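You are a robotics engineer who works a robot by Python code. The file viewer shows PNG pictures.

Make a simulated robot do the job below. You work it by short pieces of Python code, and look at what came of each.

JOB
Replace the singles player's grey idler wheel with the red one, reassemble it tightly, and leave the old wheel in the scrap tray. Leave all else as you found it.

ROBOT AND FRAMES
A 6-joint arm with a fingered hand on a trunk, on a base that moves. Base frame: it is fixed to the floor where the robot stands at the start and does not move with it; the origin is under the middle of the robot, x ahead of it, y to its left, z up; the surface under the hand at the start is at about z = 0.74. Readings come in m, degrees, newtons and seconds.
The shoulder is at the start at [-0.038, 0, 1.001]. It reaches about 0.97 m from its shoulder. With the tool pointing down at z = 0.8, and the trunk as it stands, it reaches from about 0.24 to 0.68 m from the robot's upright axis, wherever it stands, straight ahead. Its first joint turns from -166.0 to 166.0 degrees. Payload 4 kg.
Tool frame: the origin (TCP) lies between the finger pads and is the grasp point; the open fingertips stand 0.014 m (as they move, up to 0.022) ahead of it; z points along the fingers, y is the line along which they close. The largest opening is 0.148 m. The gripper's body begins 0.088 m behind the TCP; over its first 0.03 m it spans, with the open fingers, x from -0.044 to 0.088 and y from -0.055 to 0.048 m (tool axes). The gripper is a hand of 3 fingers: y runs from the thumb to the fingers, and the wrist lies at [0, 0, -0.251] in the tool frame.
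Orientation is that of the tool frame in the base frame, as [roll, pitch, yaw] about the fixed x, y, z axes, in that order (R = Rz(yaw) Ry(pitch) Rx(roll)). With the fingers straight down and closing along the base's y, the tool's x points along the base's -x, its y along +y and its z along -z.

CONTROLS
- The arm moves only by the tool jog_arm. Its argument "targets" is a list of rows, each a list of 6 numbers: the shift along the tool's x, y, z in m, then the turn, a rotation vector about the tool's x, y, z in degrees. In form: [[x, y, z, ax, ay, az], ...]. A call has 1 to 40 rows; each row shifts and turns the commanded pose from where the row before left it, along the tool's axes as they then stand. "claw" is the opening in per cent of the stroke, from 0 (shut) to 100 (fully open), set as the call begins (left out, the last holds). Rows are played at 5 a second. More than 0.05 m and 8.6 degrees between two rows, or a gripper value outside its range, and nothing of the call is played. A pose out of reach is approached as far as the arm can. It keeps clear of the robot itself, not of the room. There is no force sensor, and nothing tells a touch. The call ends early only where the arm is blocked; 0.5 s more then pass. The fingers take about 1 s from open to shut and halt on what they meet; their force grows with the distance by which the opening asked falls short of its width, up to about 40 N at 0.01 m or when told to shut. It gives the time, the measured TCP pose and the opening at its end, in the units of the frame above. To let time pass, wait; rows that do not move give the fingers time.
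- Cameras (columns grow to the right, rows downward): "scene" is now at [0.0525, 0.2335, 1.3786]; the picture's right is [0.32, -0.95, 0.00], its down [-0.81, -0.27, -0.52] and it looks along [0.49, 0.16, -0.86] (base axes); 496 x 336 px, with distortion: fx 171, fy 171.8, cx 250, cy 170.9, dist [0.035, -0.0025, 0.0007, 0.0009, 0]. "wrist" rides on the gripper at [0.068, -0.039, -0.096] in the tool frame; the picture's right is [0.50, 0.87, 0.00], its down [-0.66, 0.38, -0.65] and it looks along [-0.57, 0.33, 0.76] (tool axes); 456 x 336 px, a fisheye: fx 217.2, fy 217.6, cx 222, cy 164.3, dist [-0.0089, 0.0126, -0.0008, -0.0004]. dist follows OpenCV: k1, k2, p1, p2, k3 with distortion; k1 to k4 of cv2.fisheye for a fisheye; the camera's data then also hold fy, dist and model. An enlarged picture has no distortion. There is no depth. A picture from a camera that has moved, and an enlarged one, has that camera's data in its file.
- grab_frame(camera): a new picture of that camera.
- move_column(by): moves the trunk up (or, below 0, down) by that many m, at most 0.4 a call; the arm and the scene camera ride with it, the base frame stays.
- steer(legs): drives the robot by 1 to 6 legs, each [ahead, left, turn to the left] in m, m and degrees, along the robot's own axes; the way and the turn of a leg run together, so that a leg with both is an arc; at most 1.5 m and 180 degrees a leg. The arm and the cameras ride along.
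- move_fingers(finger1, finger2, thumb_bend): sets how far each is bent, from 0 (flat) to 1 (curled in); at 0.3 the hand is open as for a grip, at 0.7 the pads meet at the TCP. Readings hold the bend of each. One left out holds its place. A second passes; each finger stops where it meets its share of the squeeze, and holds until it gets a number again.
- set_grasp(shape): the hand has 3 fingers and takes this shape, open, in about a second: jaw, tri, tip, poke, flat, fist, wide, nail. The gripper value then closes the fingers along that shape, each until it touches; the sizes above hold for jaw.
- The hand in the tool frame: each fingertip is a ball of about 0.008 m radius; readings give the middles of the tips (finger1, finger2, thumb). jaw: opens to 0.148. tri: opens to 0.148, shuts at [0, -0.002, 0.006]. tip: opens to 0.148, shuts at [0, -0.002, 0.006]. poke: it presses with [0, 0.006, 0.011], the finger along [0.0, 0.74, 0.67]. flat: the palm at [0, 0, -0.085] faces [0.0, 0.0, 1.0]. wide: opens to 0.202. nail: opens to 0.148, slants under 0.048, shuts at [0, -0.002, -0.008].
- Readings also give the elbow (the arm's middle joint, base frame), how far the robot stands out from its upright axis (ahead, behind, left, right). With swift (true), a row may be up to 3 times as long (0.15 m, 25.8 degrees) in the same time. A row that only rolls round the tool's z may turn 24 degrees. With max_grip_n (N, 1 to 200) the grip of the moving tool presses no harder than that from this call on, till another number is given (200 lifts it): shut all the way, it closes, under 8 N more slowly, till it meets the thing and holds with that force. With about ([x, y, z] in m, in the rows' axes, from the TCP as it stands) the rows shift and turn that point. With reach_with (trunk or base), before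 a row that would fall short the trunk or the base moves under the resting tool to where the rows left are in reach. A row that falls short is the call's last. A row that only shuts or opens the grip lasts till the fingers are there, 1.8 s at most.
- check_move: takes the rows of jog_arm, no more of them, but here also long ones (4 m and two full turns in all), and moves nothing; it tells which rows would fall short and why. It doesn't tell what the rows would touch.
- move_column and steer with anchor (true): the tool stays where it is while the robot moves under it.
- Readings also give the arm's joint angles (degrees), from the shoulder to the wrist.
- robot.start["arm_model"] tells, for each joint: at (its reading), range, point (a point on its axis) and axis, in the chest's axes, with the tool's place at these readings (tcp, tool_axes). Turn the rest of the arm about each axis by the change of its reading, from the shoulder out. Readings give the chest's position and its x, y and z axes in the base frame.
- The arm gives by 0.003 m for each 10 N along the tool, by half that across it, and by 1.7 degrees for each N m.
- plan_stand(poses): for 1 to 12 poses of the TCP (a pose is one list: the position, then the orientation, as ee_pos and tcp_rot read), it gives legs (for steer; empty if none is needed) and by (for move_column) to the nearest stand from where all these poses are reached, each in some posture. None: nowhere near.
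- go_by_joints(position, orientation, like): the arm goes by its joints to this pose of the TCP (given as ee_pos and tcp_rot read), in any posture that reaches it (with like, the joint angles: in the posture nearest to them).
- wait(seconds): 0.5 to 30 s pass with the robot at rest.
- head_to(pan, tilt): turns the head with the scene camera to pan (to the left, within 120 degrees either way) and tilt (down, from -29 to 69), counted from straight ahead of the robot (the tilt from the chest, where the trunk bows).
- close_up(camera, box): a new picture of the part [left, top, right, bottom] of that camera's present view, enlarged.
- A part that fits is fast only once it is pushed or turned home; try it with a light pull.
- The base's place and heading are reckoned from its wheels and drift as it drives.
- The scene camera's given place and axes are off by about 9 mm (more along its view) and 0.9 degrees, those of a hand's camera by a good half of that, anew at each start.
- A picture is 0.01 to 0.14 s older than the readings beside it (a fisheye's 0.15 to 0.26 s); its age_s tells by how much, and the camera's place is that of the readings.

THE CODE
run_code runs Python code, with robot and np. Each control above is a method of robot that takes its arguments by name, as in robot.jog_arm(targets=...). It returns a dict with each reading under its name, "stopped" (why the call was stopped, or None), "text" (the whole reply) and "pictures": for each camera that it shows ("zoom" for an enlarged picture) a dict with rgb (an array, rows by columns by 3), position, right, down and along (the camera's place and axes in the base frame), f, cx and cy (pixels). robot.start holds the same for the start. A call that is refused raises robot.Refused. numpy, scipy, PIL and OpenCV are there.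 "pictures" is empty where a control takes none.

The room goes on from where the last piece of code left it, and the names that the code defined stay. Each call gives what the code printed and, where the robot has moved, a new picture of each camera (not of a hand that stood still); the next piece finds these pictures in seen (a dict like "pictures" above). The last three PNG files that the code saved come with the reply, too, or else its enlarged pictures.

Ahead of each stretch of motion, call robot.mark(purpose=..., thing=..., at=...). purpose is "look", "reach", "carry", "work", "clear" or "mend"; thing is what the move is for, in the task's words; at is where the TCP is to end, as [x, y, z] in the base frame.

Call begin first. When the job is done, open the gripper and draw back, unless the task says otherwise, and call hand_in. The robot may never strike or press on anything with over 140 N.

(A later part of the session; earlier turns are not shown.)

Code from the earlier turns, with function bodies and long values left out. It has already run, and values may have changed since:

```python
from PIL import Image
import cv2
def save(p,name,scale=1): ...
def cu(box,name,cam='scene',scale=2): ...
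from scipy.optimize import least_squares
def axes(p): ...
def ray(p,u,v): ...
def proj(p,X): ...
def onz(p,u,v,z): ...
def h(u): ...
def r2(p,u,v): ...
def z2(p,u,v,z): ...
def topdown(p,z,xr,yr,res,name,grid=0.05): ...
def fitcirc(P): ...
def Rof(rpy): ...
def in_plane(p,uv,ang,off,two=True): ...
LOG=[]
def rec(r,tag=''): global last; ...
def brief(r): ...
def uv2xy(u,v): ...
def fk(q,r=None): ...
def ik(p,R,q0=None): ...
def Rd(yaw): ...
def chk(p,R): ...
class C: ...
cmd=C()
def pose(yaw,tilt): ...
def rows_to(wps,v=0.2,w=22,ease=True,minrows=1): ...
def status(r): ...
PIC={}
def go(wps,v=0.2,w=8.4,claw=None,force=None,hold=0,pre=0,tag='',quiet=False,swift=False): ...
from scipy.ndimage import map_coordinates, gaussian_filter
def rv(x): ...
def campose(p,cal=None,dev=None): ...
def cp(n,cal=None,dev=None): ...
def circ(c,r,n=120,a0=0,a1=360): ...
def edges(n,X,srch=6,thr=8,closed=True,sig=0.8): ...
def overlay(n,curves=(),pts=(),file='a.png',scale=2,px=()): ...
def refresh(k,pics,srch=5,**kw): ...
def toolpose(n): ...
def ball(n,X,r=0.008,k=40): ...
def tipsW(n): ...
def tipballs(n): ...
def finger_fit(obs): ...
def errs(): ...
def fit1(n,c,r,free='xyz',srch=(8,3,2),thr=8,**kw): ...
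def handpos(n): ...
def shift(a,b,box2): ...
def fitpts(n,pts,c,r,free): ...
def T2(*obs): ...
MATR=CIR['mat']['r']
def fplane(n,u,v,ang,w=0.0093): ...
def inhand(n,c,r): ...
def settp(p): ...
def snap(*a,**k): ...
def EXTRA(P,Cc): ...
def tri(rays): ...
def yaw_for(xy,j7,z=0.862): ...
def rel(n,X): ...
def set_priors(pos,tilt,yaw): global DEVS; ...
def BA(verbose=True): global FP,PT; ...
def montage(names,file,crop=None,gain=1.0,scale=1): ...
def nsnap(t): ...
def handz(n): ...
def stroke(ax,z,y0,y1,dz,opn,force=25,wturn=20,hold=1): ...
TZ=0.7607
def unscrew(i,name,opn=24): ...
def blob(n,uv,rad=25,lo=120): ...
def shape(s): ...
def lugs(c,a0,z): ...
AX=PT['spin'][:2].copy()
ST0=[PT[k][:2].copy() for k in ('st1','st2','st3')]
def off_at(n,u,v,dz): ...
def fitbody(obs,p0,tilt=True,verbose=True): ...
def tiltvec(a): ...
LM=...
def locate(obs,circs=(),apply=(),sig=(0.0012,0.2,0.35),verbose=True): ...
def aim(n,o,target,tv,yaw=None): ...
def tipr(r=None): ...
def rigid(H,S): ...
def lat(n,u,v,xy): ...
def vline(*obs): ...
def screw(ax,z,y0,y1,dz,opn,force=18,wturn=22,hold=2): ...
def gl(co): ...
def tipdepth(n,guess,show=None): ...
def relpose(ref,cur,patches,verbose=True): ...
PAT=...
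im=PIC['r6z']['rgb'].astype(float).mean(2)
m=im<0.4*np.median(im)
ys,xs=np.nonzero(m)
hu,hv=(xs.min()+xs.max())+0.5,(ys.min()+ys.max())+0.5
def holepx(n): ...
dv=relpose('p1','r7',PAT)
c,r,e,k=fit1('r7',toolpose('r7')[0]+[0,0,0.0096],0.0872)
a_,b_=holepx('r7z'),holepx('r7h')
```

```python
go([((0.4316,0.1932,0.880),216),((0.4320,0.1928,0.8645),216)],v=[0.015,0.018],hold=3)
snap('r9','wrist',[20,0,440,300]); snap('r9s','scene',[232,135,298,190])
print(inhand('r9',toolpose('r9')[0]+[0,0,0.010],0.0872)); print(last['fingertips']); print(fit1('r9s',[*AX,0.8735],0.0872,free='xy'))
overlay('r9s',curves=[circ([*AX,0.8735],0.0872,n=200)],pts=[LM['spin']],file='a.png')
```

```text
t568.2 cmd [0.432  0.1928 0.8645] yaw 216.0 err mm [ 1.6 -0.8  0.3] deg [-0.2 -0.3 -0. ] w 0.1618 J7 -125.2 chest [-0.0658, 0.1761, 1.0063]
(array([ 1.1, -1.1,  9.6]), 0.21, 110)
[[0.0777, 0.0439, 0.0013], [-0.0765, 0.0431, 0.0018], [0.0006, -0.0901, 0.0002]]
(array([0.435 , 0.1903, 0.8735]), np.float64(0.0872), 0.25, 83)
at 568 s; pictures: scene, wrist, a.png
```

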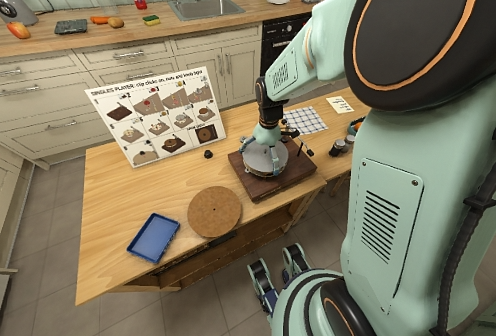

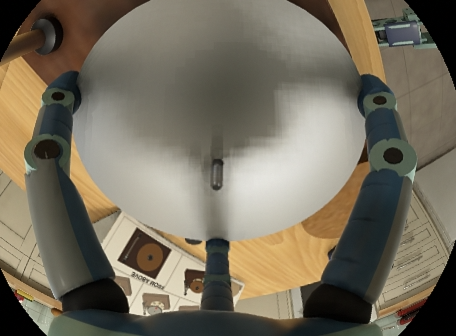

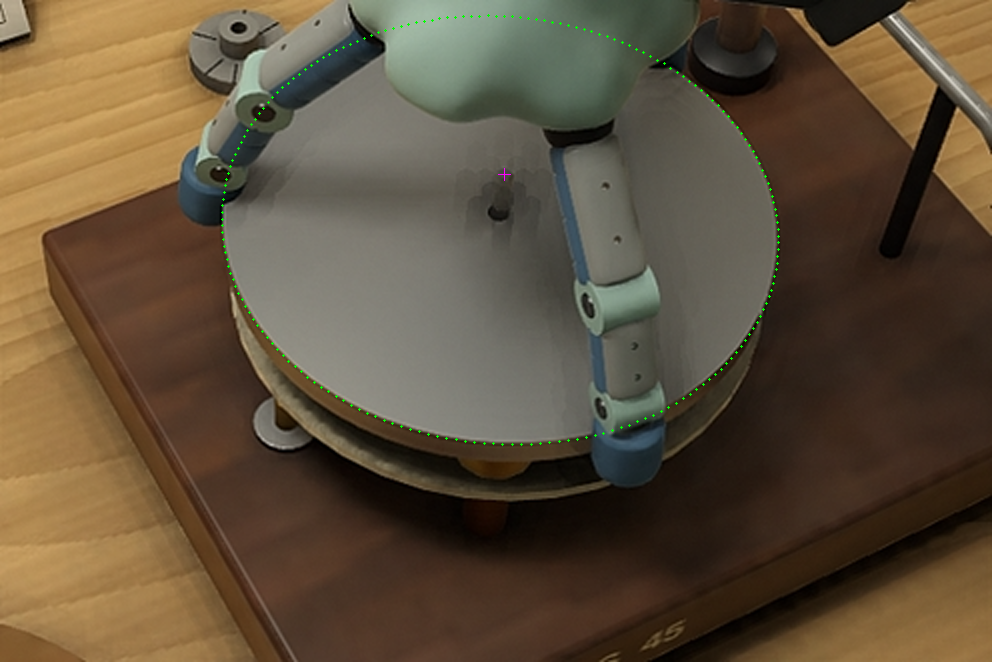

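```python
robot.mark(purpose='clear',thing='platter',at=[0.4325,0.1922,0.908])
go([((0.4325,0.1922,0.8635),216)],v=0.01,quiet=True)
go([((0.4325,0.1922,0.908),216)],v=0.1,claw=100,pre=4,quiet=True)
robot.mark(purpose='reach',thing='mat',at=[0.3025,0.419,0.7795])
go([((0.36,0.32,0.908),216),((0.3008,0.4198,0.87),216),((0.3008,0.4198,0.82),216),((0.3008,0.4198,0.808),216)],v=[0.2,0.2,0.12,0.04],hold=3)
snap('s1','wrist',[20,0,440,300]); print(inhand('s1',[0.3033,0.4187,0.7887],MATR)); snap('s1s','scene',[232,135,298,190])
overlay('s1s',curves=[circ([*AX,0.8735],0.0872,n=200)],pts=[LM['spin']],file='a.png')
for n in ('m1','m2','m4','m5'): print(n,inhand(n,toolpose(n)[0]+[0,0,0.009],MATR), toolpose(n)[0])
```

```text
t574.9 cmd [0.3008 0.4198 0.808 ] yaw 216.0 err mm [ 2.7 -0.1 -2.5] deg [ 0.1 -0.  -0.2] w 0.2018 J7 -81.8 chest [-0.0658, 0.1761, 1.0062]
(array([  1. ,  -0.5, -16.9]), 0.07, 108)
m1 (array([ 0.2, -0.6,  9.9]), 0.07, 101) [0.4347 0.191  0.8695]
m2 (array([ 0.6, -0.7,  9. ]), 0.15, 102) [0.4346 0.1901 0.8758]
m4 (array([ 0.9, -0.5, 10.4]), 0.07, 95) [0.3027 0.4188 0.7771]
m5 (array([ 1.5,  0.2, 14.2]), 0.08, 106) [0.3029 0.4189 0.774 ]
at 575 s; pictures: scene, wrist, a.png
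```

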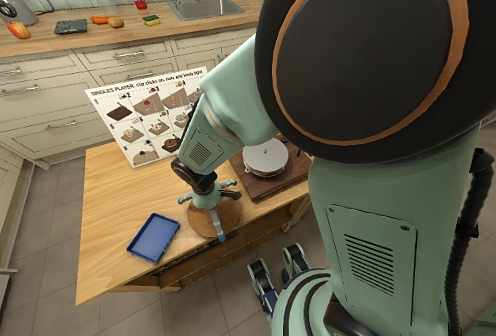

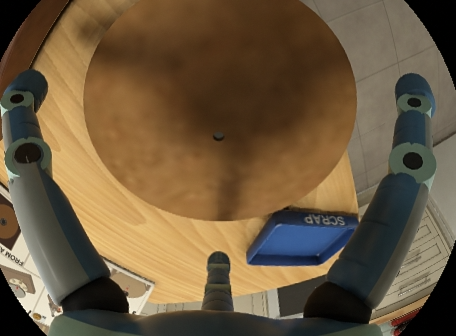

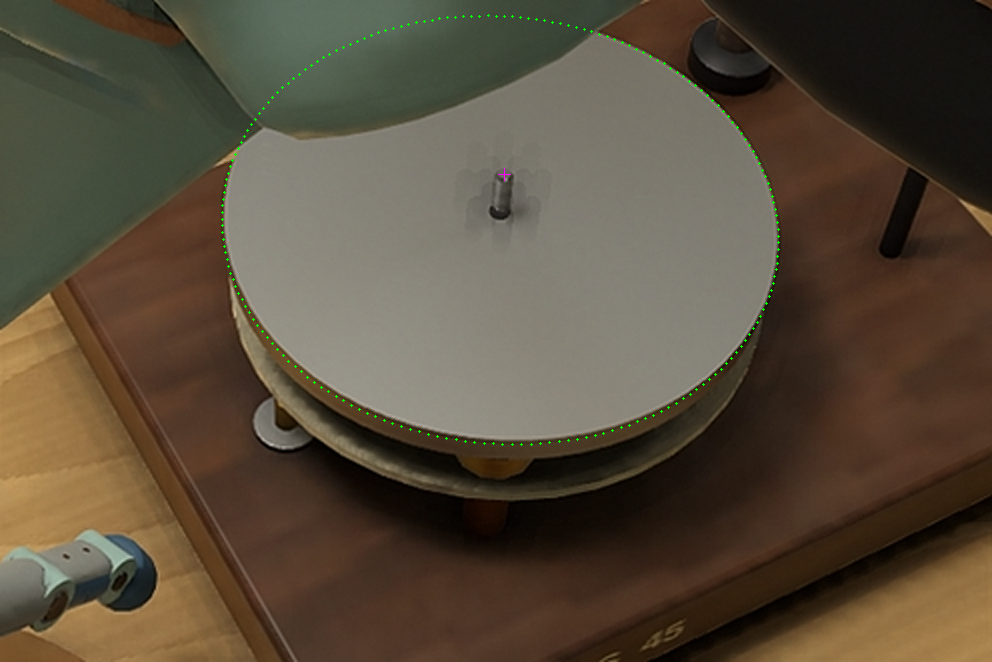

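```python
ks=list(PIC); print([(k,round(PIC[k]['f']),tuple(float(x) for x in PIC[k]['cmd'][0].round(3))) for k in ks[:ks.index('a0')] if PIC[k]['cam']=='scene'][-16:])
def fittilt(n,c,r,srch=(6,3,2),thr=8):
    x=np.r_[c,0,0.]; q=cp(n); o=q['position']
    def rim(x,k=160):
        X=circ(x[:3],r,n=k); X[:,2]+= (X[:,0]-x[0])*x[3]+(X[:,1]-x[1])*x[4]; return X
    for s in srch:
        E=edges(n,rim(x),s,thr); D=np.array([ray(q,*a)[1] for a in E])
        def f(y):
            a=np.array([-y[1],-y[2],1.]); cc=np.r_[c[:2],y[0]]; t=((cc-o)@a)/(D@a); P=o+D*t[:,None]; return (np.linalg.norm(P-cc,axis=1)-r)/t*q['f']
        so=least_squares(f,x[2:],x_scale=[1e-3,1e-2,1e-2],loss='cauchy',f_scale=0.4); x[2:]=so.x
    return round(x[2],4),np.degrees(x[3:]).round(2),round(float(np.median(np.abs(so.fun))),2),len(E)
print(fittilt('s1s',np.r_[AX,0.8735],0.0872),fittilt('r9s',np.r_[AX,0.8735],0.0872))
```

```text
[('m1s', 759, (0.434, 0.19, 0.868)), ('m2s', 759, (0.434, 0.19, 0.876)), ('tr', 954, (0.434, 0.19, 0.876)), ('m3s', 2030, (0.366, 0.214, 0.886)), ('p0s', 999, (0.302, 0.419, 0.8)), ('m5s', 2030, (0.368, 0.215, 0.862)), ('p0z', 2030, (0.302, 0.419, 0.774)), ('p2s', 875, (0.434, 0.19, 0.866)), ('p3s', 875, (0.434, 0.19, 0.872)), ('p3z', 2732, (0.434, 0.19, 0.882)), ('p4s', 2030, (0.448, 0.122, 0.884)), ('sc', 768, (0.434, 0.19, 0.88)), ('p5s', 2030, (0.449, 0.122, 0.876)), ('p6s', 481, (0.272, 0.629, 0.784)), ('n0s', 813, (0.4, 0.24, 0.94)), ('n0t', 1210, (0.4, 0.24, 0.94))]
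(np.float64(0.875), array([-0.3 ,  0.75]), 0.32, 118) (np.float64(0.8744), array([0.45, 0.52]), 0.38, 115)
at 575 s; pictures: none, as the robot has not moved
```

```python
for n in ('p0s','p0z','p2s'): print(n,fittilt(n,np.r_[AX,0.8735],0.0872))
overlay('p0s',curves=[circ([*AX,0.8735],0.0872,n=200)],pts=[LM['spin']],file='a.png')
snap('s1z','scene',[254,143,276,165]); montage(['p0z','s1z'],'b.png',scale=1.8); print(PIC['p0z']['f'],PIC['s1z']['f'])
```

```text
p0s (np.float64(0.8744), array([-0.27,  0.71]), 0.32, 120)
p0z (np.float64(0.8769), array([ 1.23, -0.11]), 0.12, 53)
p2s (np.float64(0.8751), array([-0.4 ,  0.73]), 0.38, 108)
2029.7 2583.3
at 575 s; pictures: a.png, b.png
```

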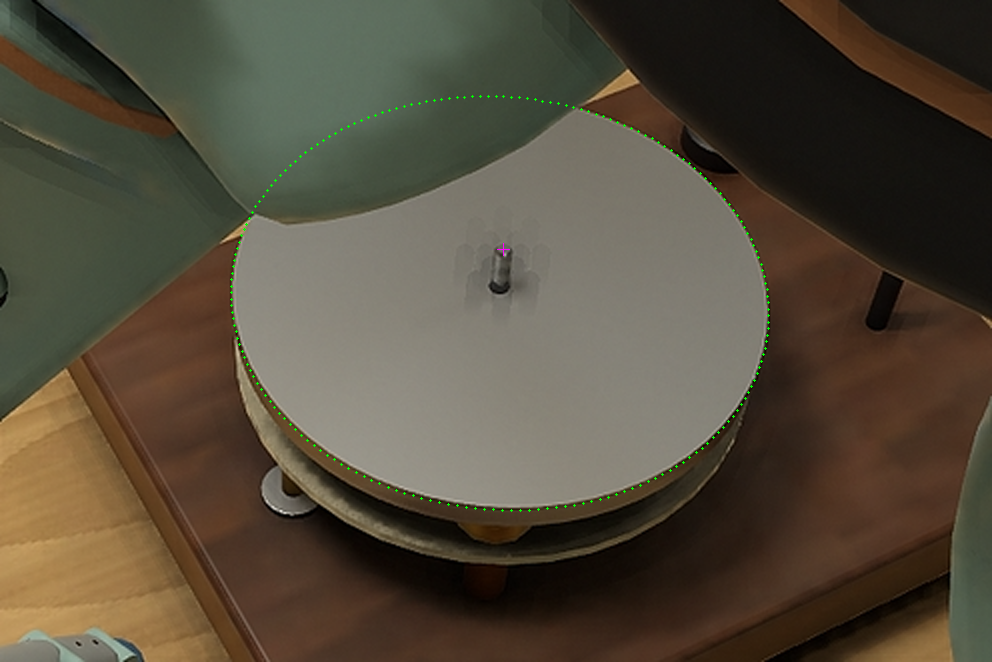

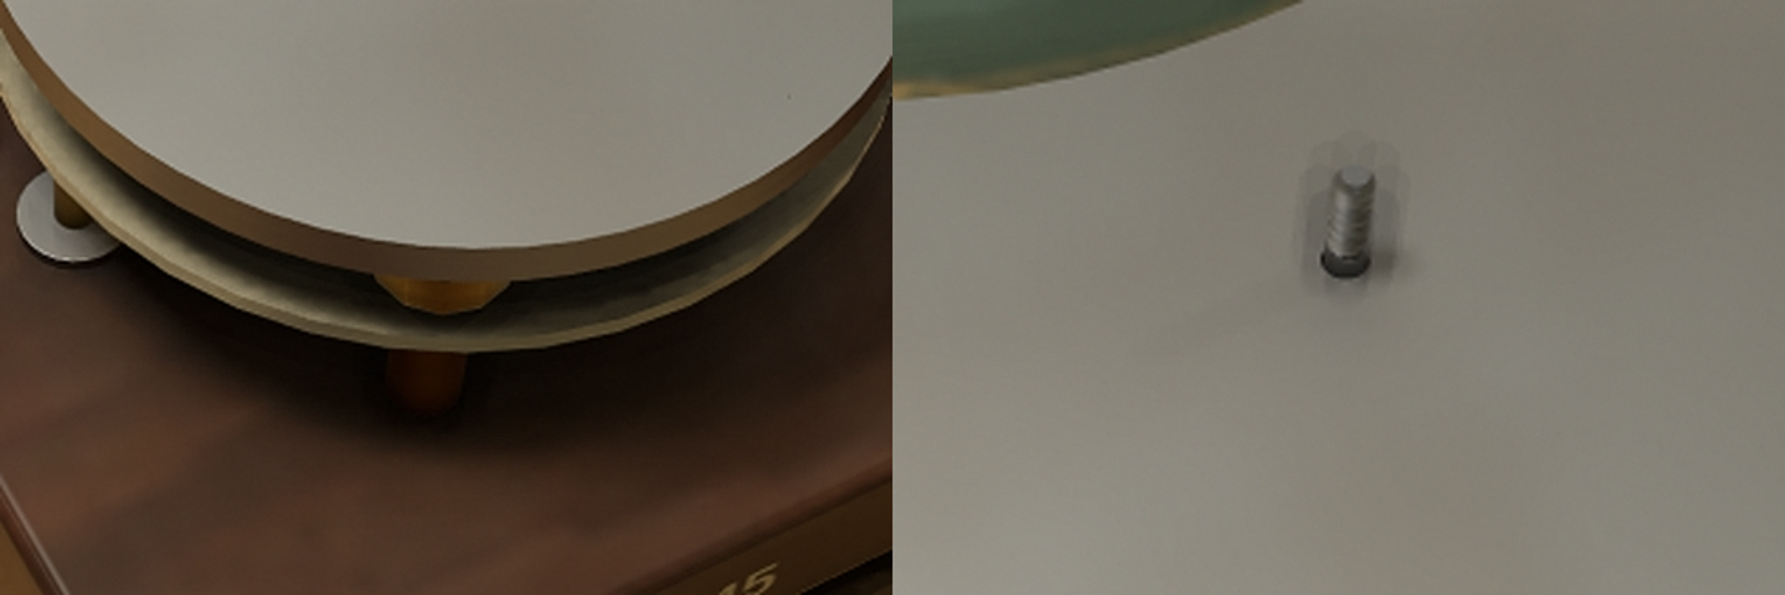

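```python
go([((0.3018,0.4194,0.792),216),((0.3018,0.4194,0.7808),216)],v=[0.05,0.03],hold=3)
snap('s2','wrist',[20,0,440,300],'s2.png',1); print(inhand('s2',[0.3033,0.4187,0.7887],MATR))
```

```text
t576.4 cmd [0.3018 0.4194 0.7808] yaw 216.0 err mm [ 2.  -0.7 -3. ] deg [ 0.1 -0.  -0.2] w 0.2018 J7 -81.1 chest [-0.0658, 0.1761, 1.0062]
(array([-0. ,  0.7, 11.2]), 0.08, 108)
at 576 s; pictures: scene, wrist, s2.png
```

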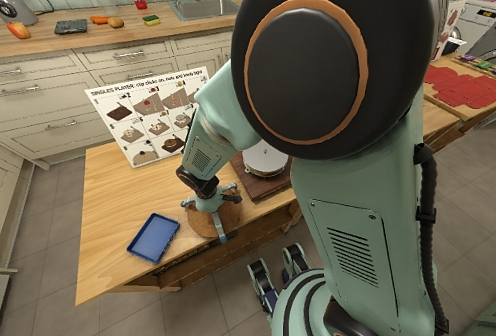

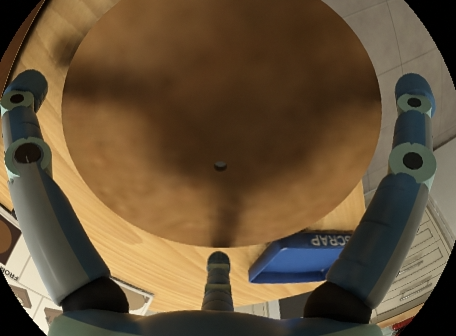

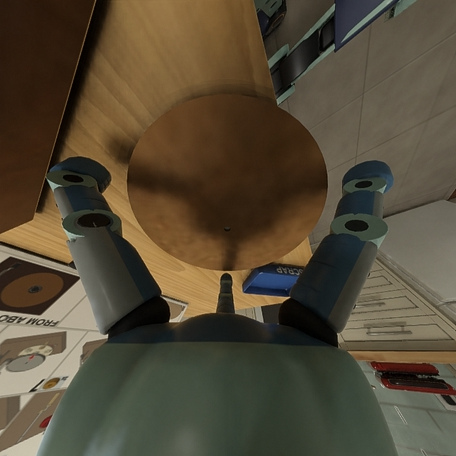

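```python
go([((0.3018,0.4197,0.7818),216)],claw=0,force=10,hold=7)
robot.mark(purpose='carry',thing='mat',at=[0.4342,0.1903,0.868])
go([((0.3018,0.4197,0.789),216),((0.3018,0.4197,0.805),216)],v=[0.02,0.05],hold=2)
print(last['fingertips']); snap('s3','wrist',[20,0,440,300],'s3.png',1); print(inhand('s3',toolpose('s3')[0]+[0,0,0.010],MATR))
```

```text
t578.1 cmd [0.3018 0.4197 0.7818] yaw 216.0 err mm [ 1.6 -1.3 -1.2] deg [ 0.3  0.1 -0.2] w 0.1813 J7 -81.4 chest [-0.0659, 0.176, 1.0062]
t579.4 cmd [0.3018 0.4197 0.805 ] yaw 216.0 err mm [ 2.6 -0.9 -2.5] deg [ 0.3  0.1 -0.3] w 0.1808 J7 -81.9 chest [-0.0657, 0.1761, 1.0062]
[[0.0856, 0.049, -0.005], [-0.0841, 0.0489, -0.0041], [0.0, -0.0973, -0.0042]]
(array([-0.6, -0.4,  7.9]), 0.12, 101)
at 579 s; pictures: scene, wrist, s3.png
```

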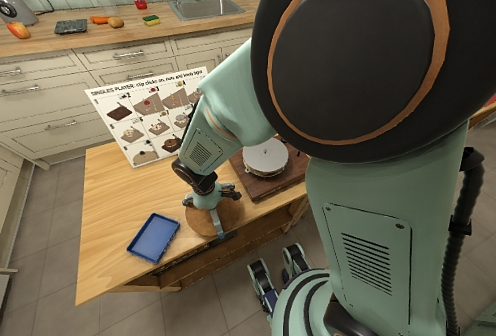

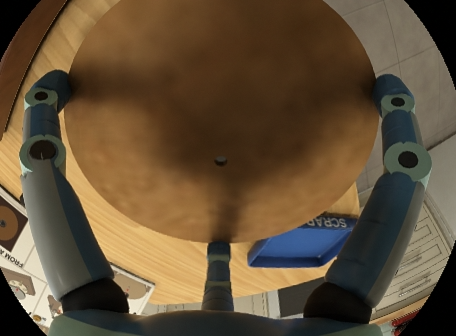

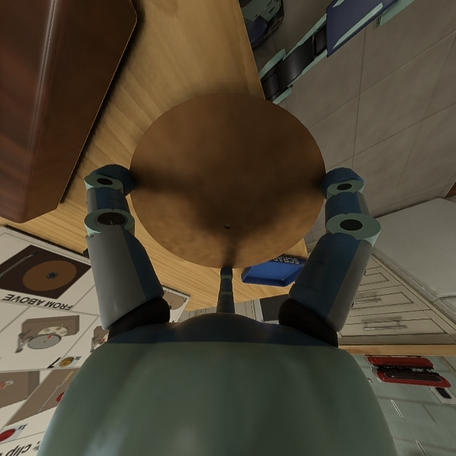

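```python
go([((0.305,0.413,0.875),216),((0.335,0.36,0.912),216),((0.4330,0.1925,0.912),216),((0.4330,0.1925,0.902),216),((0.4330,0.1925,0.8965),216)],v=[0.1,0.12,0.13,0.04,0.015],hold=4)
snap('s4','wrist',[20,0,440,300]); snap('s4h','scene',[258,140,274,156]); snap('s4z','wrist',[202,143,238,179])
dv=relpose('p1','s4',PAT); PIC['s4z']['dev']=dv
c,r,e,k=fit1('s4',toolpose('s4')[0]+[0,0,0.008],MATR); print('mat',c,e,'TCP',toolpose('s4')[0])
Image.fromarray(np.hstack([PIC['s4z']['rgb'][60:391],PIC['s4h']['rgb']])).resize((1904,662),Image.BICUBIC).save('a.png')
```

```text
t584.1 cmd [0.433  0.1925 0.8965] yaw 216.0 err mm [ 2.  -2.2 -1.6] deg [ 0.3  0.1 -0.3] w 0.1794 J7 -125.8 chest [-0.0658, 0.1761, 1.0062]
dev mm [-0.34  0.44 -1.14] deg [-0.22 -0.04  0.2 ] [0.08, 0.09, 0.19, 0.15, 0.07, 0.11, 0.04, 0.2, 0.13, 0.38, 0.24, 0.08, 0.13, 0.16, 0.15]
mat [0.4335 0.1907 0.8999] 0.13 TCP [0.4346 0.1912 0.8928]
at 584 s; pictures: scene, wrist, a.png
```

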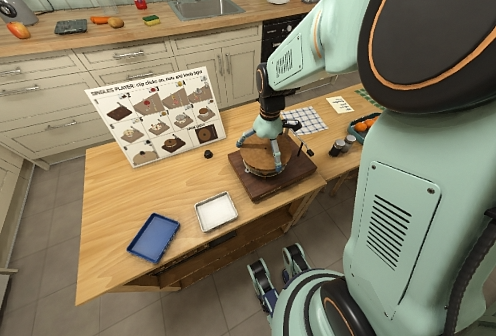

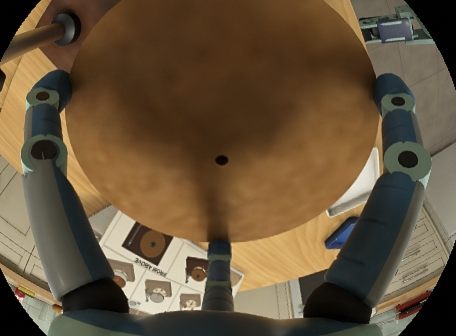

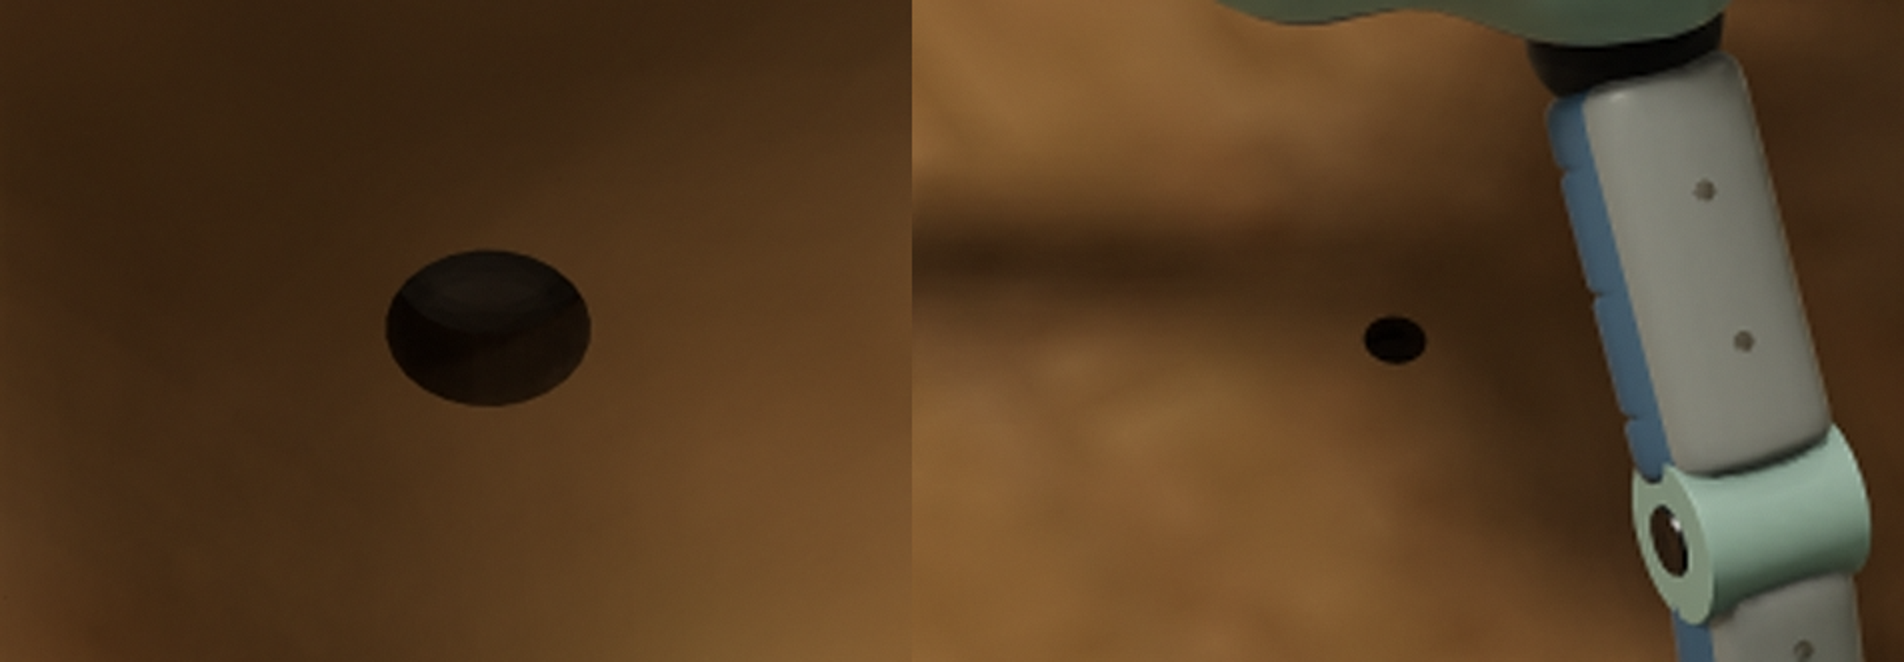

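```python
a_=(488.5,328+120); b_=(1395-912,340)
X,e=T2(('s4z',*a_),('s4h',*b_)); v_=vline(('s4z',*a_),('s4h',*b_)); print(X,e,v_)
d=np.array([0.4342,0.1901])-v_; print(d*1e3); assert np.abs(d).max()<0.003
xy=cmd.p[:2]+d
go([((*xy,0.8945),216),((*xy,0.8895),216)],v=[0.006,0.008],hold=3)
snap('s5','wrist',[20,0,440,300]); snap('s5h','scene',[258,140,274,156]); snap('s5z','wrist',[202,143,238,179]); print(inhand('s5',toolpose('s5')[0]+[0,0,0.008],MATR))
Image.fromarray(np.clip(np.hstack([PIC['s5z']['rgb'][60:391],PIC['s5h']['rgb']])*1.6,0,255).astype(np.uint8)).resize((1428,497),Image.BICUBIC).save('a.png')
```

```text
[0.4331 0.1912 0.9004] [0.03 0.03] [0.4331 0.1912]
[ 1.1234 -1.126 ]
t586.2 cmd [0.4341 0.1914 0.8895] yaw 216.0 err mm [ 1.5 -1.  -2.4] deg [ 0.3  0.1 -0.3] w 0.1795 J7 -126.0 chest [-0.0658, 0.1761, 1.0062]
(array([-0.9, -0.2,  7.2]), 0.1, 107)
at 586 s; pictures: scene, wrist, a.png
```

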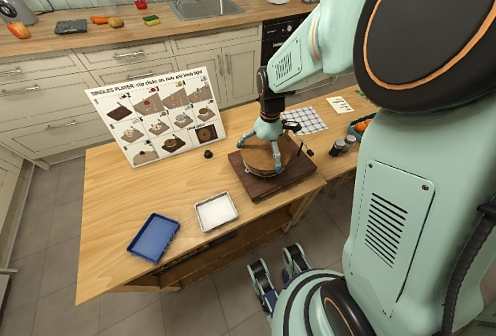

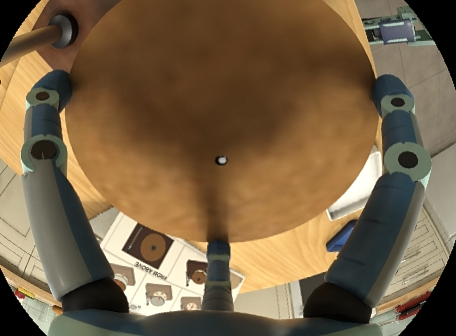

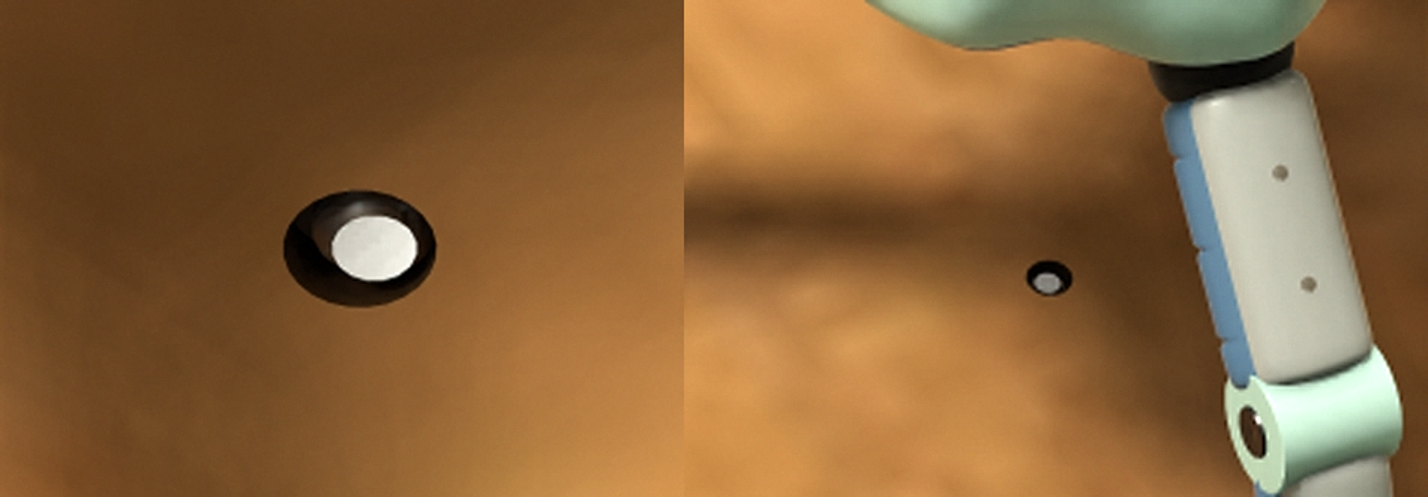

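```python
go([((0.4335,0.1917,0.886),216),((0.4333,0.1917,0.8728),216)],v=[0.01,0.015],hold=3)
snap('s6','wrist',[20,0,440,300]); snap('s6s','scene',[232,135,298,190]); print(inhand('s6',toolpose('s6')[0]+[0,0,0.008],MATR),toolpose('s6')[0])
print(fittilt('s6s',np.r_[AX,0.8778],MATR),fittilt('m1s',np.r_[AX,0.8778],MATR))
overlay('s6s',curves=[circ([*AX,0.8778],MATR,n=200)],pts=[LM['spin']],file='a.png')
```

```text
t588.3 cmd [0.4333 0.1917 0.8728] yaw 216.0 err mm [ 1.8 -0.4 -0.8] deg [ 0.4  0.  -0.3] w 0.1791 J7 -126.1 chest [-0.0659, 0.176, 1.0062]
(array([-1. , -0.4,  7.6]), 0.08, 101) [0.4352 0.1911 0.8708]
(np.float64(0.8783), array([0.26, 0.42]), 0.17, 94) (np.float64(0.8785), array([-1.07,  0.19]), 0.48, 105)
at 588 s; pictures: scene, wrist, a.png
```

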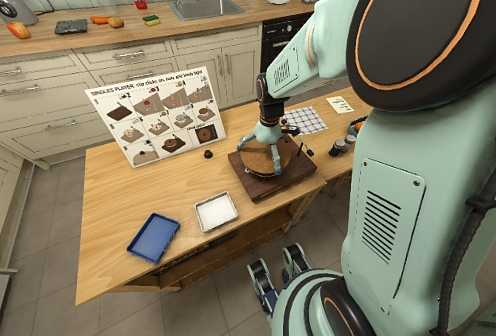

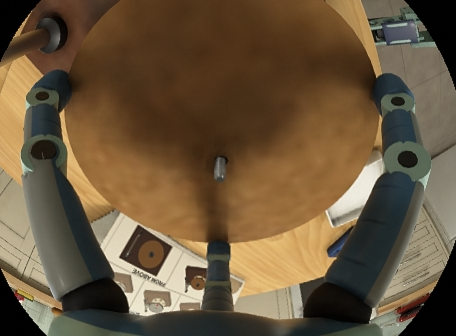

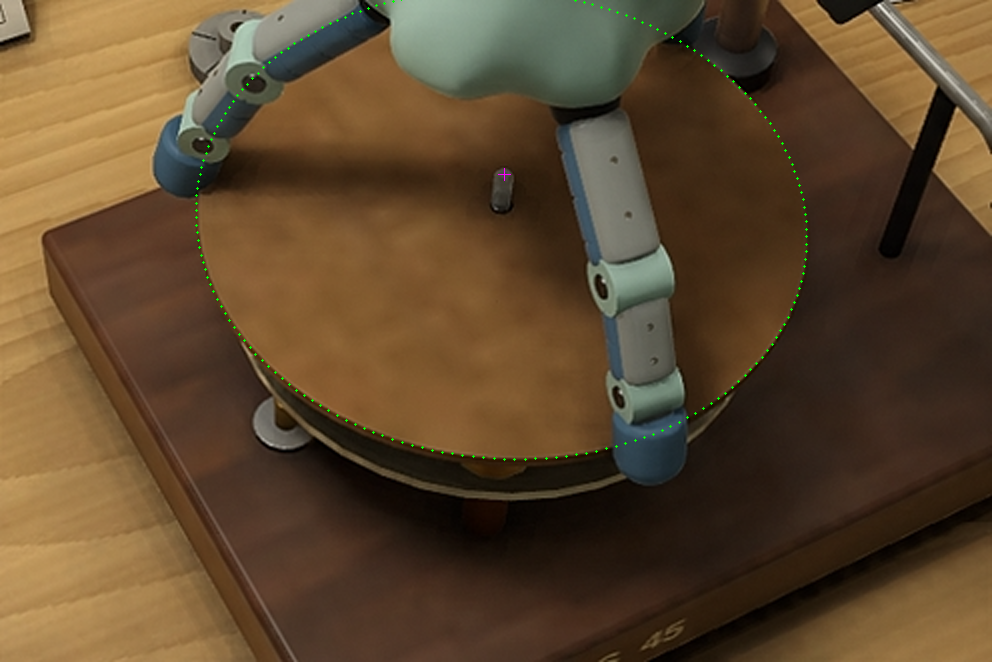

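```python
robot.mark(purpose='clear',thing='mat',at=[0.4333,0.1917,0.925])
go([((0.4333,0.1917,0.925),216)],v=0.1,claw=100,pre=4,quiet=True)
for i,(tag,r) in enumerate(LOG[:28]):
    if 'cmd' in r:
        print(i,tag,r['time'],r.get('shape'),r['ee_pos'],'cmd',r['cmd'][0],round(r['cmd'][2],1),r['gripper_width'],'J7',r['joint angles'][6])
ks=list(PIC); print([(k,PIC[k]['cam'][0],round(PIC[k]['f']),tuple(float(x) for x in PIC[k]['cmd'][0].round(4))) for k in ks[:ks.index('kn1')+1]][-34:])
snap('t0k','scene',[198,144,220,166],'t0k.png'); snap('t0w','wrist',[190,90,250,150],'t0w.png')
```

```text
4  10.5 jaw [0.4246, 0.1598, 0.9654] cmd [0.425 0.16  0.965] 95.9 0.1202 J7 -9.9
5  12.1 jaw [0.4368, 0.1899, 0.9456] cmd [0.437 0.19  0.945] 5.9 0.1023 J7 84.3
6  13.9 jaw [0.4343, 0.1929, 0.9145] cmd [0.4343 0.1923 0.912 ] -70.0 0.0528 J7 160.2
7  14.8 jaw [0.4354, 0.1919, 0.8963] cmd [0.4348 0.1912 0.8945] -70.0 0.0528 J7 159.8
8  16.8 jaw [0.4334, 0.1925, 0.8963] cmd [0.4348 0.1912 0.8945] -70.0 0.0241 J7 160.5
9  18.6 jaw [0.4323, 0.1914, 0.8974] cmd [0.4348 0.1912 0.8948] -25.0 0.0238 J7 115.5
10  22.6 jaw [0.4352, 0.1924, 0.8973] cmd [0.4348 0.1912 0.897 ] 250.0 0.0237 J7 -160.7
11  26.8 jaw [0.4351, 0.1925, 0.8969] cmd [0.4348 0.1912 0.8955] -76.0 0.0456 J7 166.1
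12  28.1 jaw [0.4348, 0.1928, 0.8971] cmd [0.4348 0.1912 0.8955] -76.0 0.024 J7 165.8
13  32.4 jaw [0.4361, 0.1911, 0.8964] cmd [0.4348 0.1912 0.899 ] 256.0 0.0236 J7 -166.4
14  36.8 jaw [0.4364, 0.1921, 0.8961] cmd [0.4348 0.1912 0.8965] -76.0 0.044 J7 166.3
15  38.1 jaw [0.437, 0.1902, 0.8974] cmd [0.4348 0.1912 0.8965] -76.0 0.0233 J7 166.3
16  42.6 jaw [0.4367, 0.1902, 0.8997] cmd [0.4348 0.1912 0.9   ] 256.0 0.0211 J7 -165.6
17  47.1 jaw [0.4337, 0.1923, 0.8977] cmd [0.4348 0.1912 0.8974] -76.0 0.046 J7 166.0
18  48.9 jaw [0.4332, 0.1922, 0.8976] cmd [0.4348 0.1912 0.8974] -76.0 0.0251 J7 166.7
19  53.1 jaw [0.4346, 0.1915, 0.9024] cmd [0.4348 0.1912 0.9009] 256.0 0.0257 J7 -165.6
20  57.8 jaw [0.4358, 0.1905, 0.8972] cmd [0.4348 0.1912 0.8983] -76.0 0.0438 J7 166.1
21  59.2 jaw [0.4351, 0.1896, 0.899] cmd [0.4348 0.1912 0.8983] -76.0 0.0233 J7 166.0
22  63.5 jaw [0.4353, 0.1908, 0.9011] cmd [0.4348 0.1912 0.9018] 256.0 0.0233 J7 -166.2
23  64.9 jaw [0.4262, 0.2154, 0.9422] cmd [0.425 0.215 0.94 ] 236.0 0.0232 J7 -141.4
24  66.9 jaw [0.5752, 0.4006, 0.8406] cmd [0.575 0.4   0.84 ] 190.0 0.0232 J7 -78.3
25  68.4 jaw [0.578, 0.4055, 0.7803] cmd [0.578 0.405 0.779] 186.0 0.0233 J7 -74.4
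26  69.5 jaw [0.5778, 0.4045, 0.7788] cmd [0.578 0.405 0.779] 186.0 0.0471 J7 -74.4
27  70.4 jaw [0.579, 0.4046, 0.8148] cmd [0.578 0.405 0.815] 186.0 0.0469 J7 -74.1
[('s7', 's', 600, (0.4343, 0.1923, 0.912)), ('s7k', 's', 1538, (0.4343, 0.1923, 0.912)), ('k0', 'w', 838, (0.4348, 0.1912, 0.8945)), ('k0w', 'w', 247, (0.4348, 0.1912, 0.8945)), ('k1', 'w', 838, (0.4348, 0.1912, 0.8948)), ('k1w', 'w', 247, (0.4348, 0.1912, 0.8948)), ('k1s', 's', 600, (0.4348, 0.1912, 0.8948)), ('k2', 'w', 256, (0.433, 0.192, 0.947)), ('k2w', 'w', 247, (0.4348, 0.1912, 0.897)), ('k2s', 's', 1424, (0.433, 0.192, 0.947)), ('k3', 'w', 838, (0.4348, 0.1912, 0.899)), ('k3w', 'w', 247, (0.4348, 0.1912, 0.899)), ('k3s', 's', 1538, (0.4348, 0.1912, 0.899)), ('k3a', 's', 600, (0.4348, 0.1912, 0.899)), ('kw', 'w', 247, (0.4348, 0.1912, 0.9018)), ('ks0', 's', 1538, (0.4348, 0.1912, 0.9)), ('ks1', 's', 1538, (0.4348, 0.1912, 0.9009)), ('ks2', 's', 1538, (0.4348, 0.1912, 0.9018)), ('k5', 'w', 838, (0.4348, 0.1912, 0.9018)), ('k6', 'w', 838, (0.425, 0.215, 0.94)), ('k6w', 'w', 247, (0.425, 0.215, 0.94)), ('k6f', 'w', 217, (0.425, 0.215, 0.94)), ('k6s', 's', 1266, (0.425, 0.215, 0.94)), ('sp1', 'w', 1650, (0.425, 0.215, 0.94)), ('k6l', 'w', 176, (0.425, 0.215, 0.94)), ('k6r', 'w', 540, (0.425, 0.215, 0.94)), ('k7f', 'w', 217, (0.575, 0.4, 0.84)), ('k7w', 'w', 168, (0.575, 0.4, 0.84)), ('k7s', 's', 409, (0.575, 0.4, 0.84)), ('sp2', 's', 1034, (0.575, 0.4, 0.84)), ('rw1', 'w', 1084, (0.575, 0.4, 0.84)), ('rs1', 's', 2583, (0.575, 0.4, 0.84)), ('kn0', 'w', 838, (0.578, 0.405, 0.779)), ('kn1', 'w', 838, (0.578, 0.405, 0.779))]
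at 591 s; pictures: scene, wrist, t0k.png, t0w.png
```

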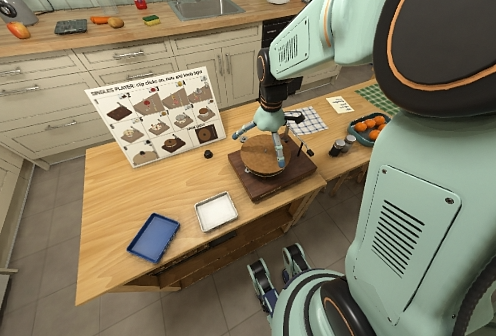

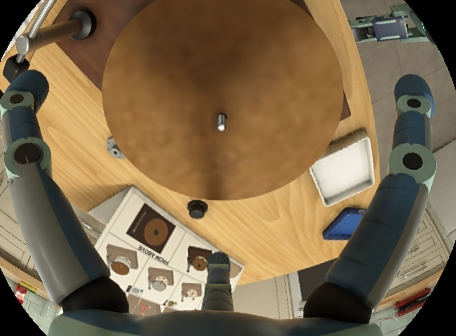

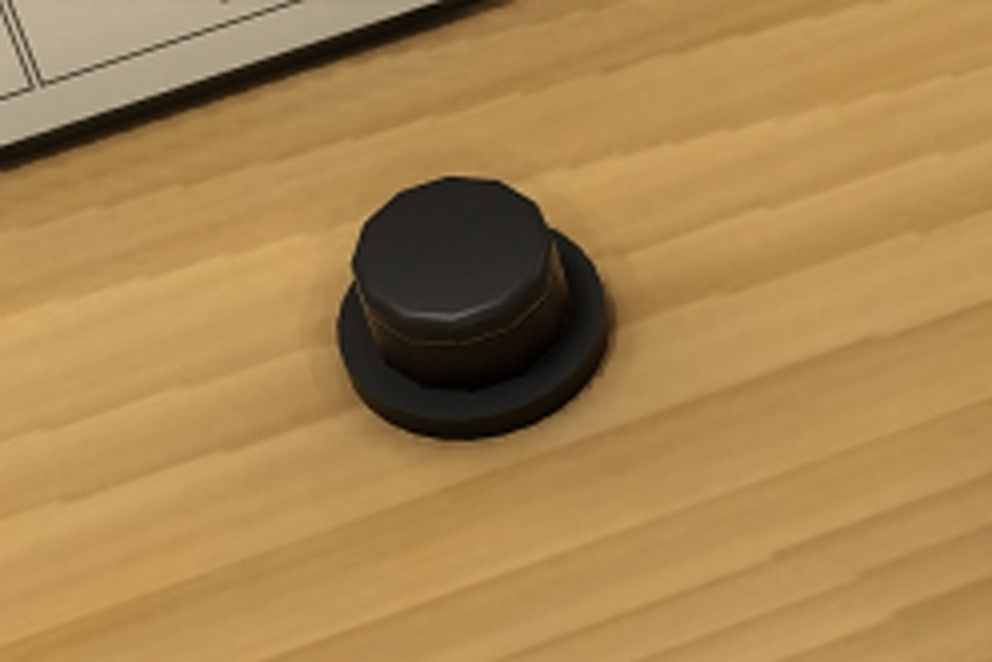

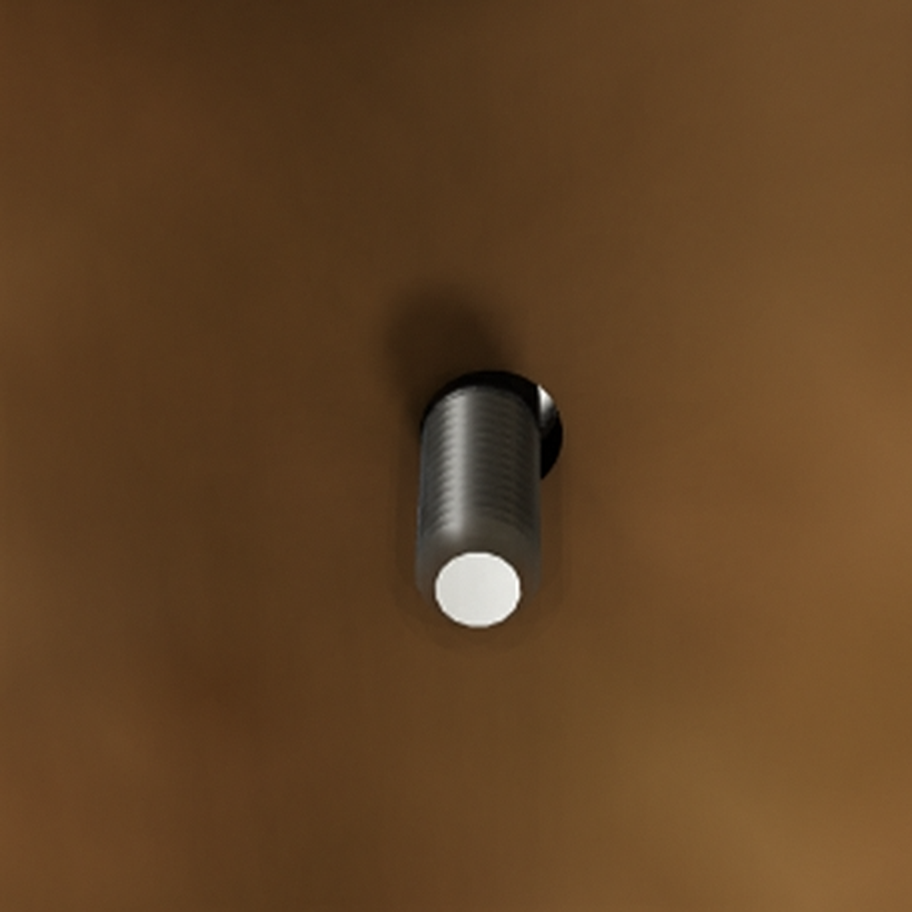

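```python
montage(['s7k','k3s','ks0','ks1'],'a.png',crop=(100,40,400,300),gain=1.5,scale=1.5)
montage(['k0','k1','k3','kn1'],'b.png',gain=1.5,scale=1.0)
q=cp('t0k'); print(fitpts('t0k',[(338,330),(345,375),(385,418),(440,437),(500,435),(560,408),(600,360),(609,320)],[0.578,0.405,TZ+0.001],0.021,'xyr'))
robot.mark(purpose='reach',thing='knob',at=[0.578,0.405,0.781])
shape('tri')
go([((0.50,0.29,0.92),216),((0.5765,0.4063,0.85),216),((0.5765,0.4063,0.812),216),((0.5765,0.4063,0.803),216)],v=[0.2,0.2,0.1,0.035],claw=30,hold=3)
snap('t1z','wrist',[170,85,270,185],'t1z.png')
```

```text
(array([0.5792, 0.4078, 0.7617, 0.0205]), array([ 0.41, -0.18, -0.43, -0.12,  0.35,  0.32, -0.1 , -0.25]))
t594.6 cmd [0.5765 0.4063 0.803 ] yaw 216.0 err mm [ 3.2 -1.8 -2.1] deg [ 0.3  0.1 -0.3] w 0.0434 J7 -104.3 chest [-0.0658, 0.1761, 1.0062]
at 595 s; pictures: scene, wrist, a.png, b.png, t1z.png
```

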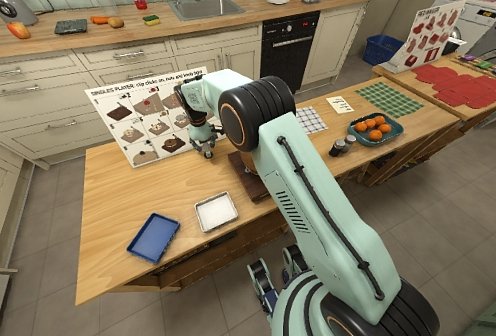

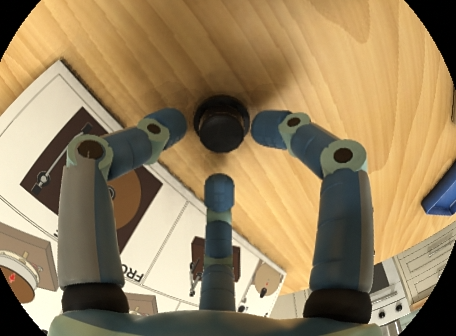

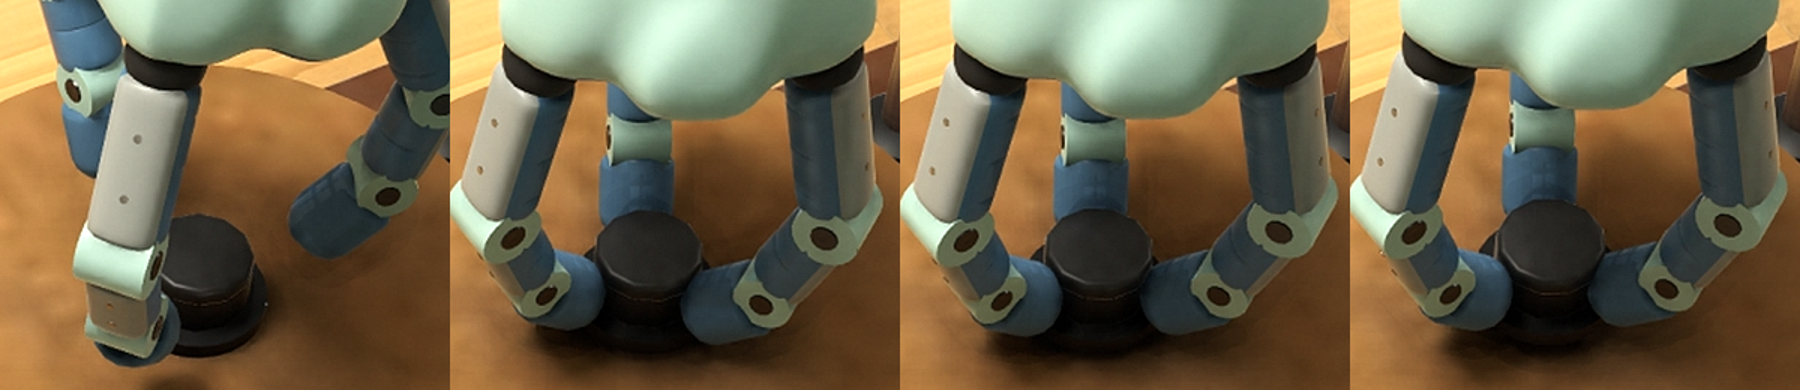

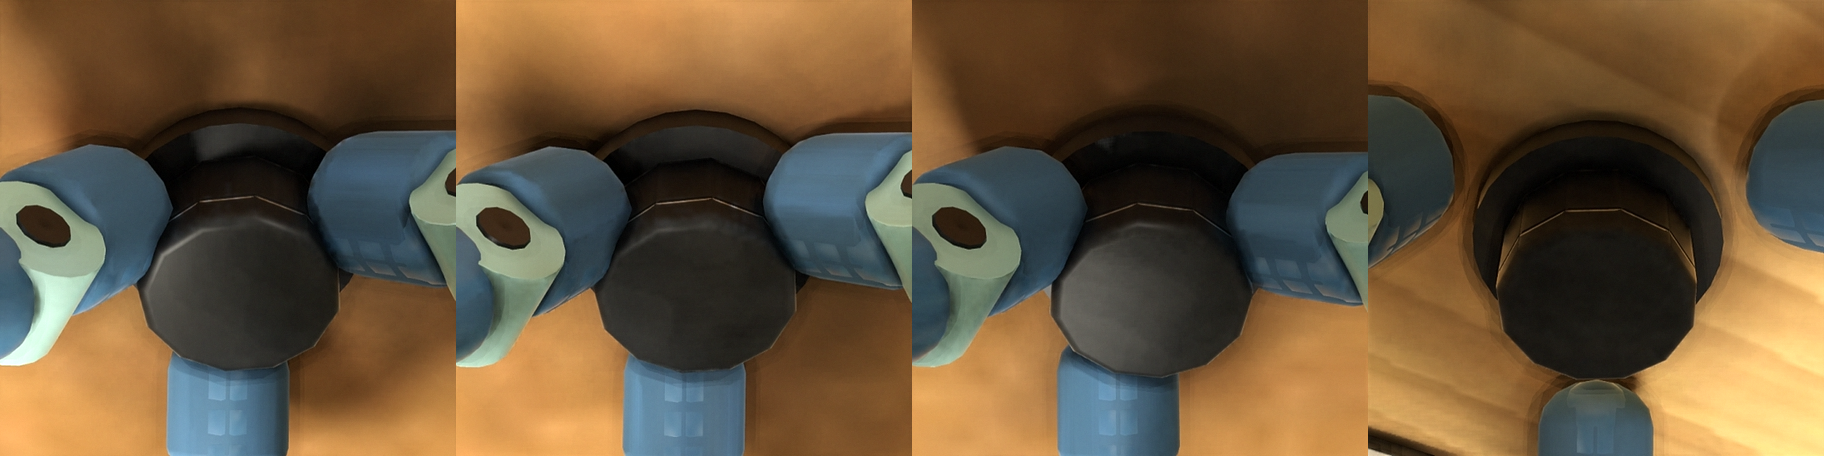

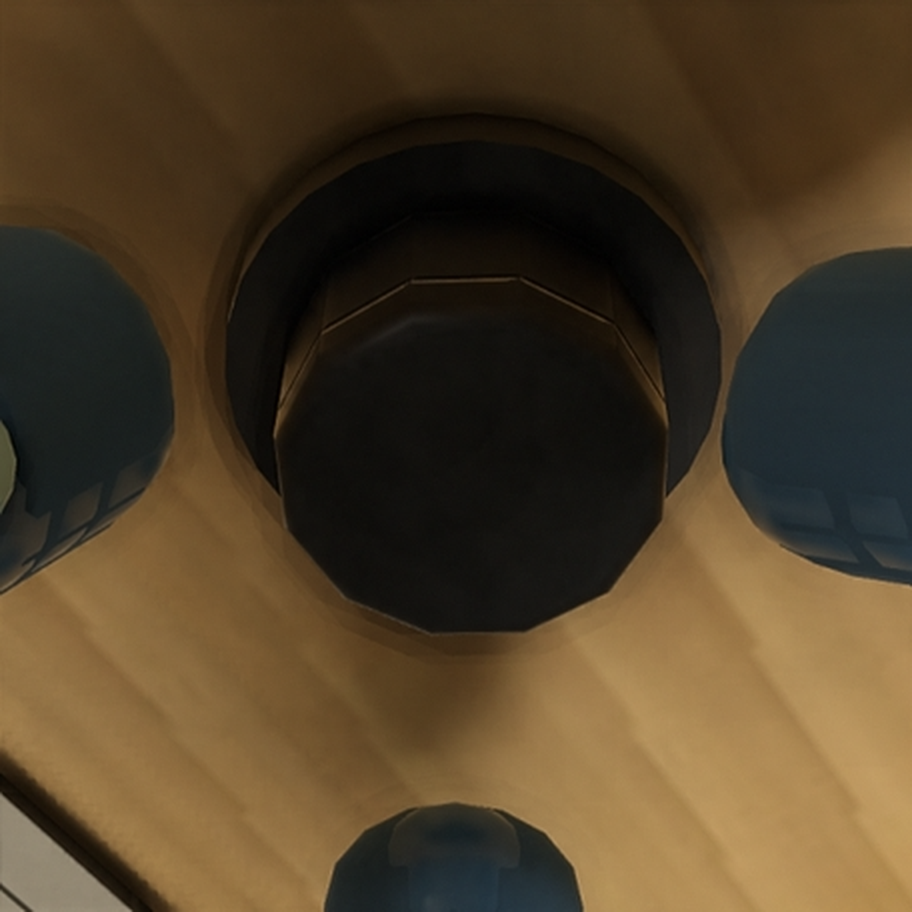

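```python
p=toolpose('t1z')[0]; print(p)
fb=[(243,268),(285,197),(340,152),(410,122),(480,113),(550,126),(620,162),(675,215),(705,270)]
ft=[(227,360),(232,310),(262,243),(320,184),(400,148),(475,141),(550,152),(630,193),(690,255),(720,340),(715,410),(690,470),(248,450)]
kt=[(274,437),(286,528),(345,597),(432,633),(526,632),(609,593),(663,517),(668,425)]
ks_=[(322,331),(412,279),(522,278),(615,325)]
print('fb',fitpts('t1z',fb,[p[0],p[1],TZ+0.0005],0.0205,'xyr')[0])
for z in (0.7645,0.7655,0.7665): print('ft',fitpts('t1z',ft,[p[0],p[1],z],0.0205,'xyr')[0])
for z in (0.779,0.781,0.783): print('kt',fitpts('t1z',kt,[p[0],p[1],z],0.015,'xyr')[0])
for z in (0.774,0.776,0.778): print('seam',fitpts('t1z',ks_,[p[0],p[1],z],0.0153,'xy')[0])
for n in ('kn1',): print(toolpose(n)[0], fitpts(n,[(2*(1499-1368),2*290),(2*(1512-1368),2*341),(2*(1551-1368),2*371),(2*(1606-1368),2*379),(2*(1665-1368),2*361),(2*(1693-1368),2*325),(2*(1697-1368),2*285)],[0.578,0.405,0.781],0.015,'xyr')[0])
```

```text
[0.5797 0.4048 0.7999]
fb [0.5787 0.4055 0.7612 0.0201]
ft [0.5792 0.4066 0.7645 0.0206]
ft [0.5789 0.406  0.7655 0.0204]
ft [0.5787 0.4055 0.7665 0.0203]
kt [0.5793 0.4069 0.779  0.0155]
kt [0.5788 0.4057 0.781  0.0153]
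kt [0.5782 0.4045 0.783  0.015 ]
seam [0.5795 0.4071 0.774  0.0153]
seam [0.5791 0.4062 0.776  0.0153]
seam [0.5787 0.4053 0.778  0.0153]
[0.5779 0.4044 0.7778] [0.5788 0.4057 0.781  0.0149]
at 595 s; pictures: none, as the robot has not moved
```

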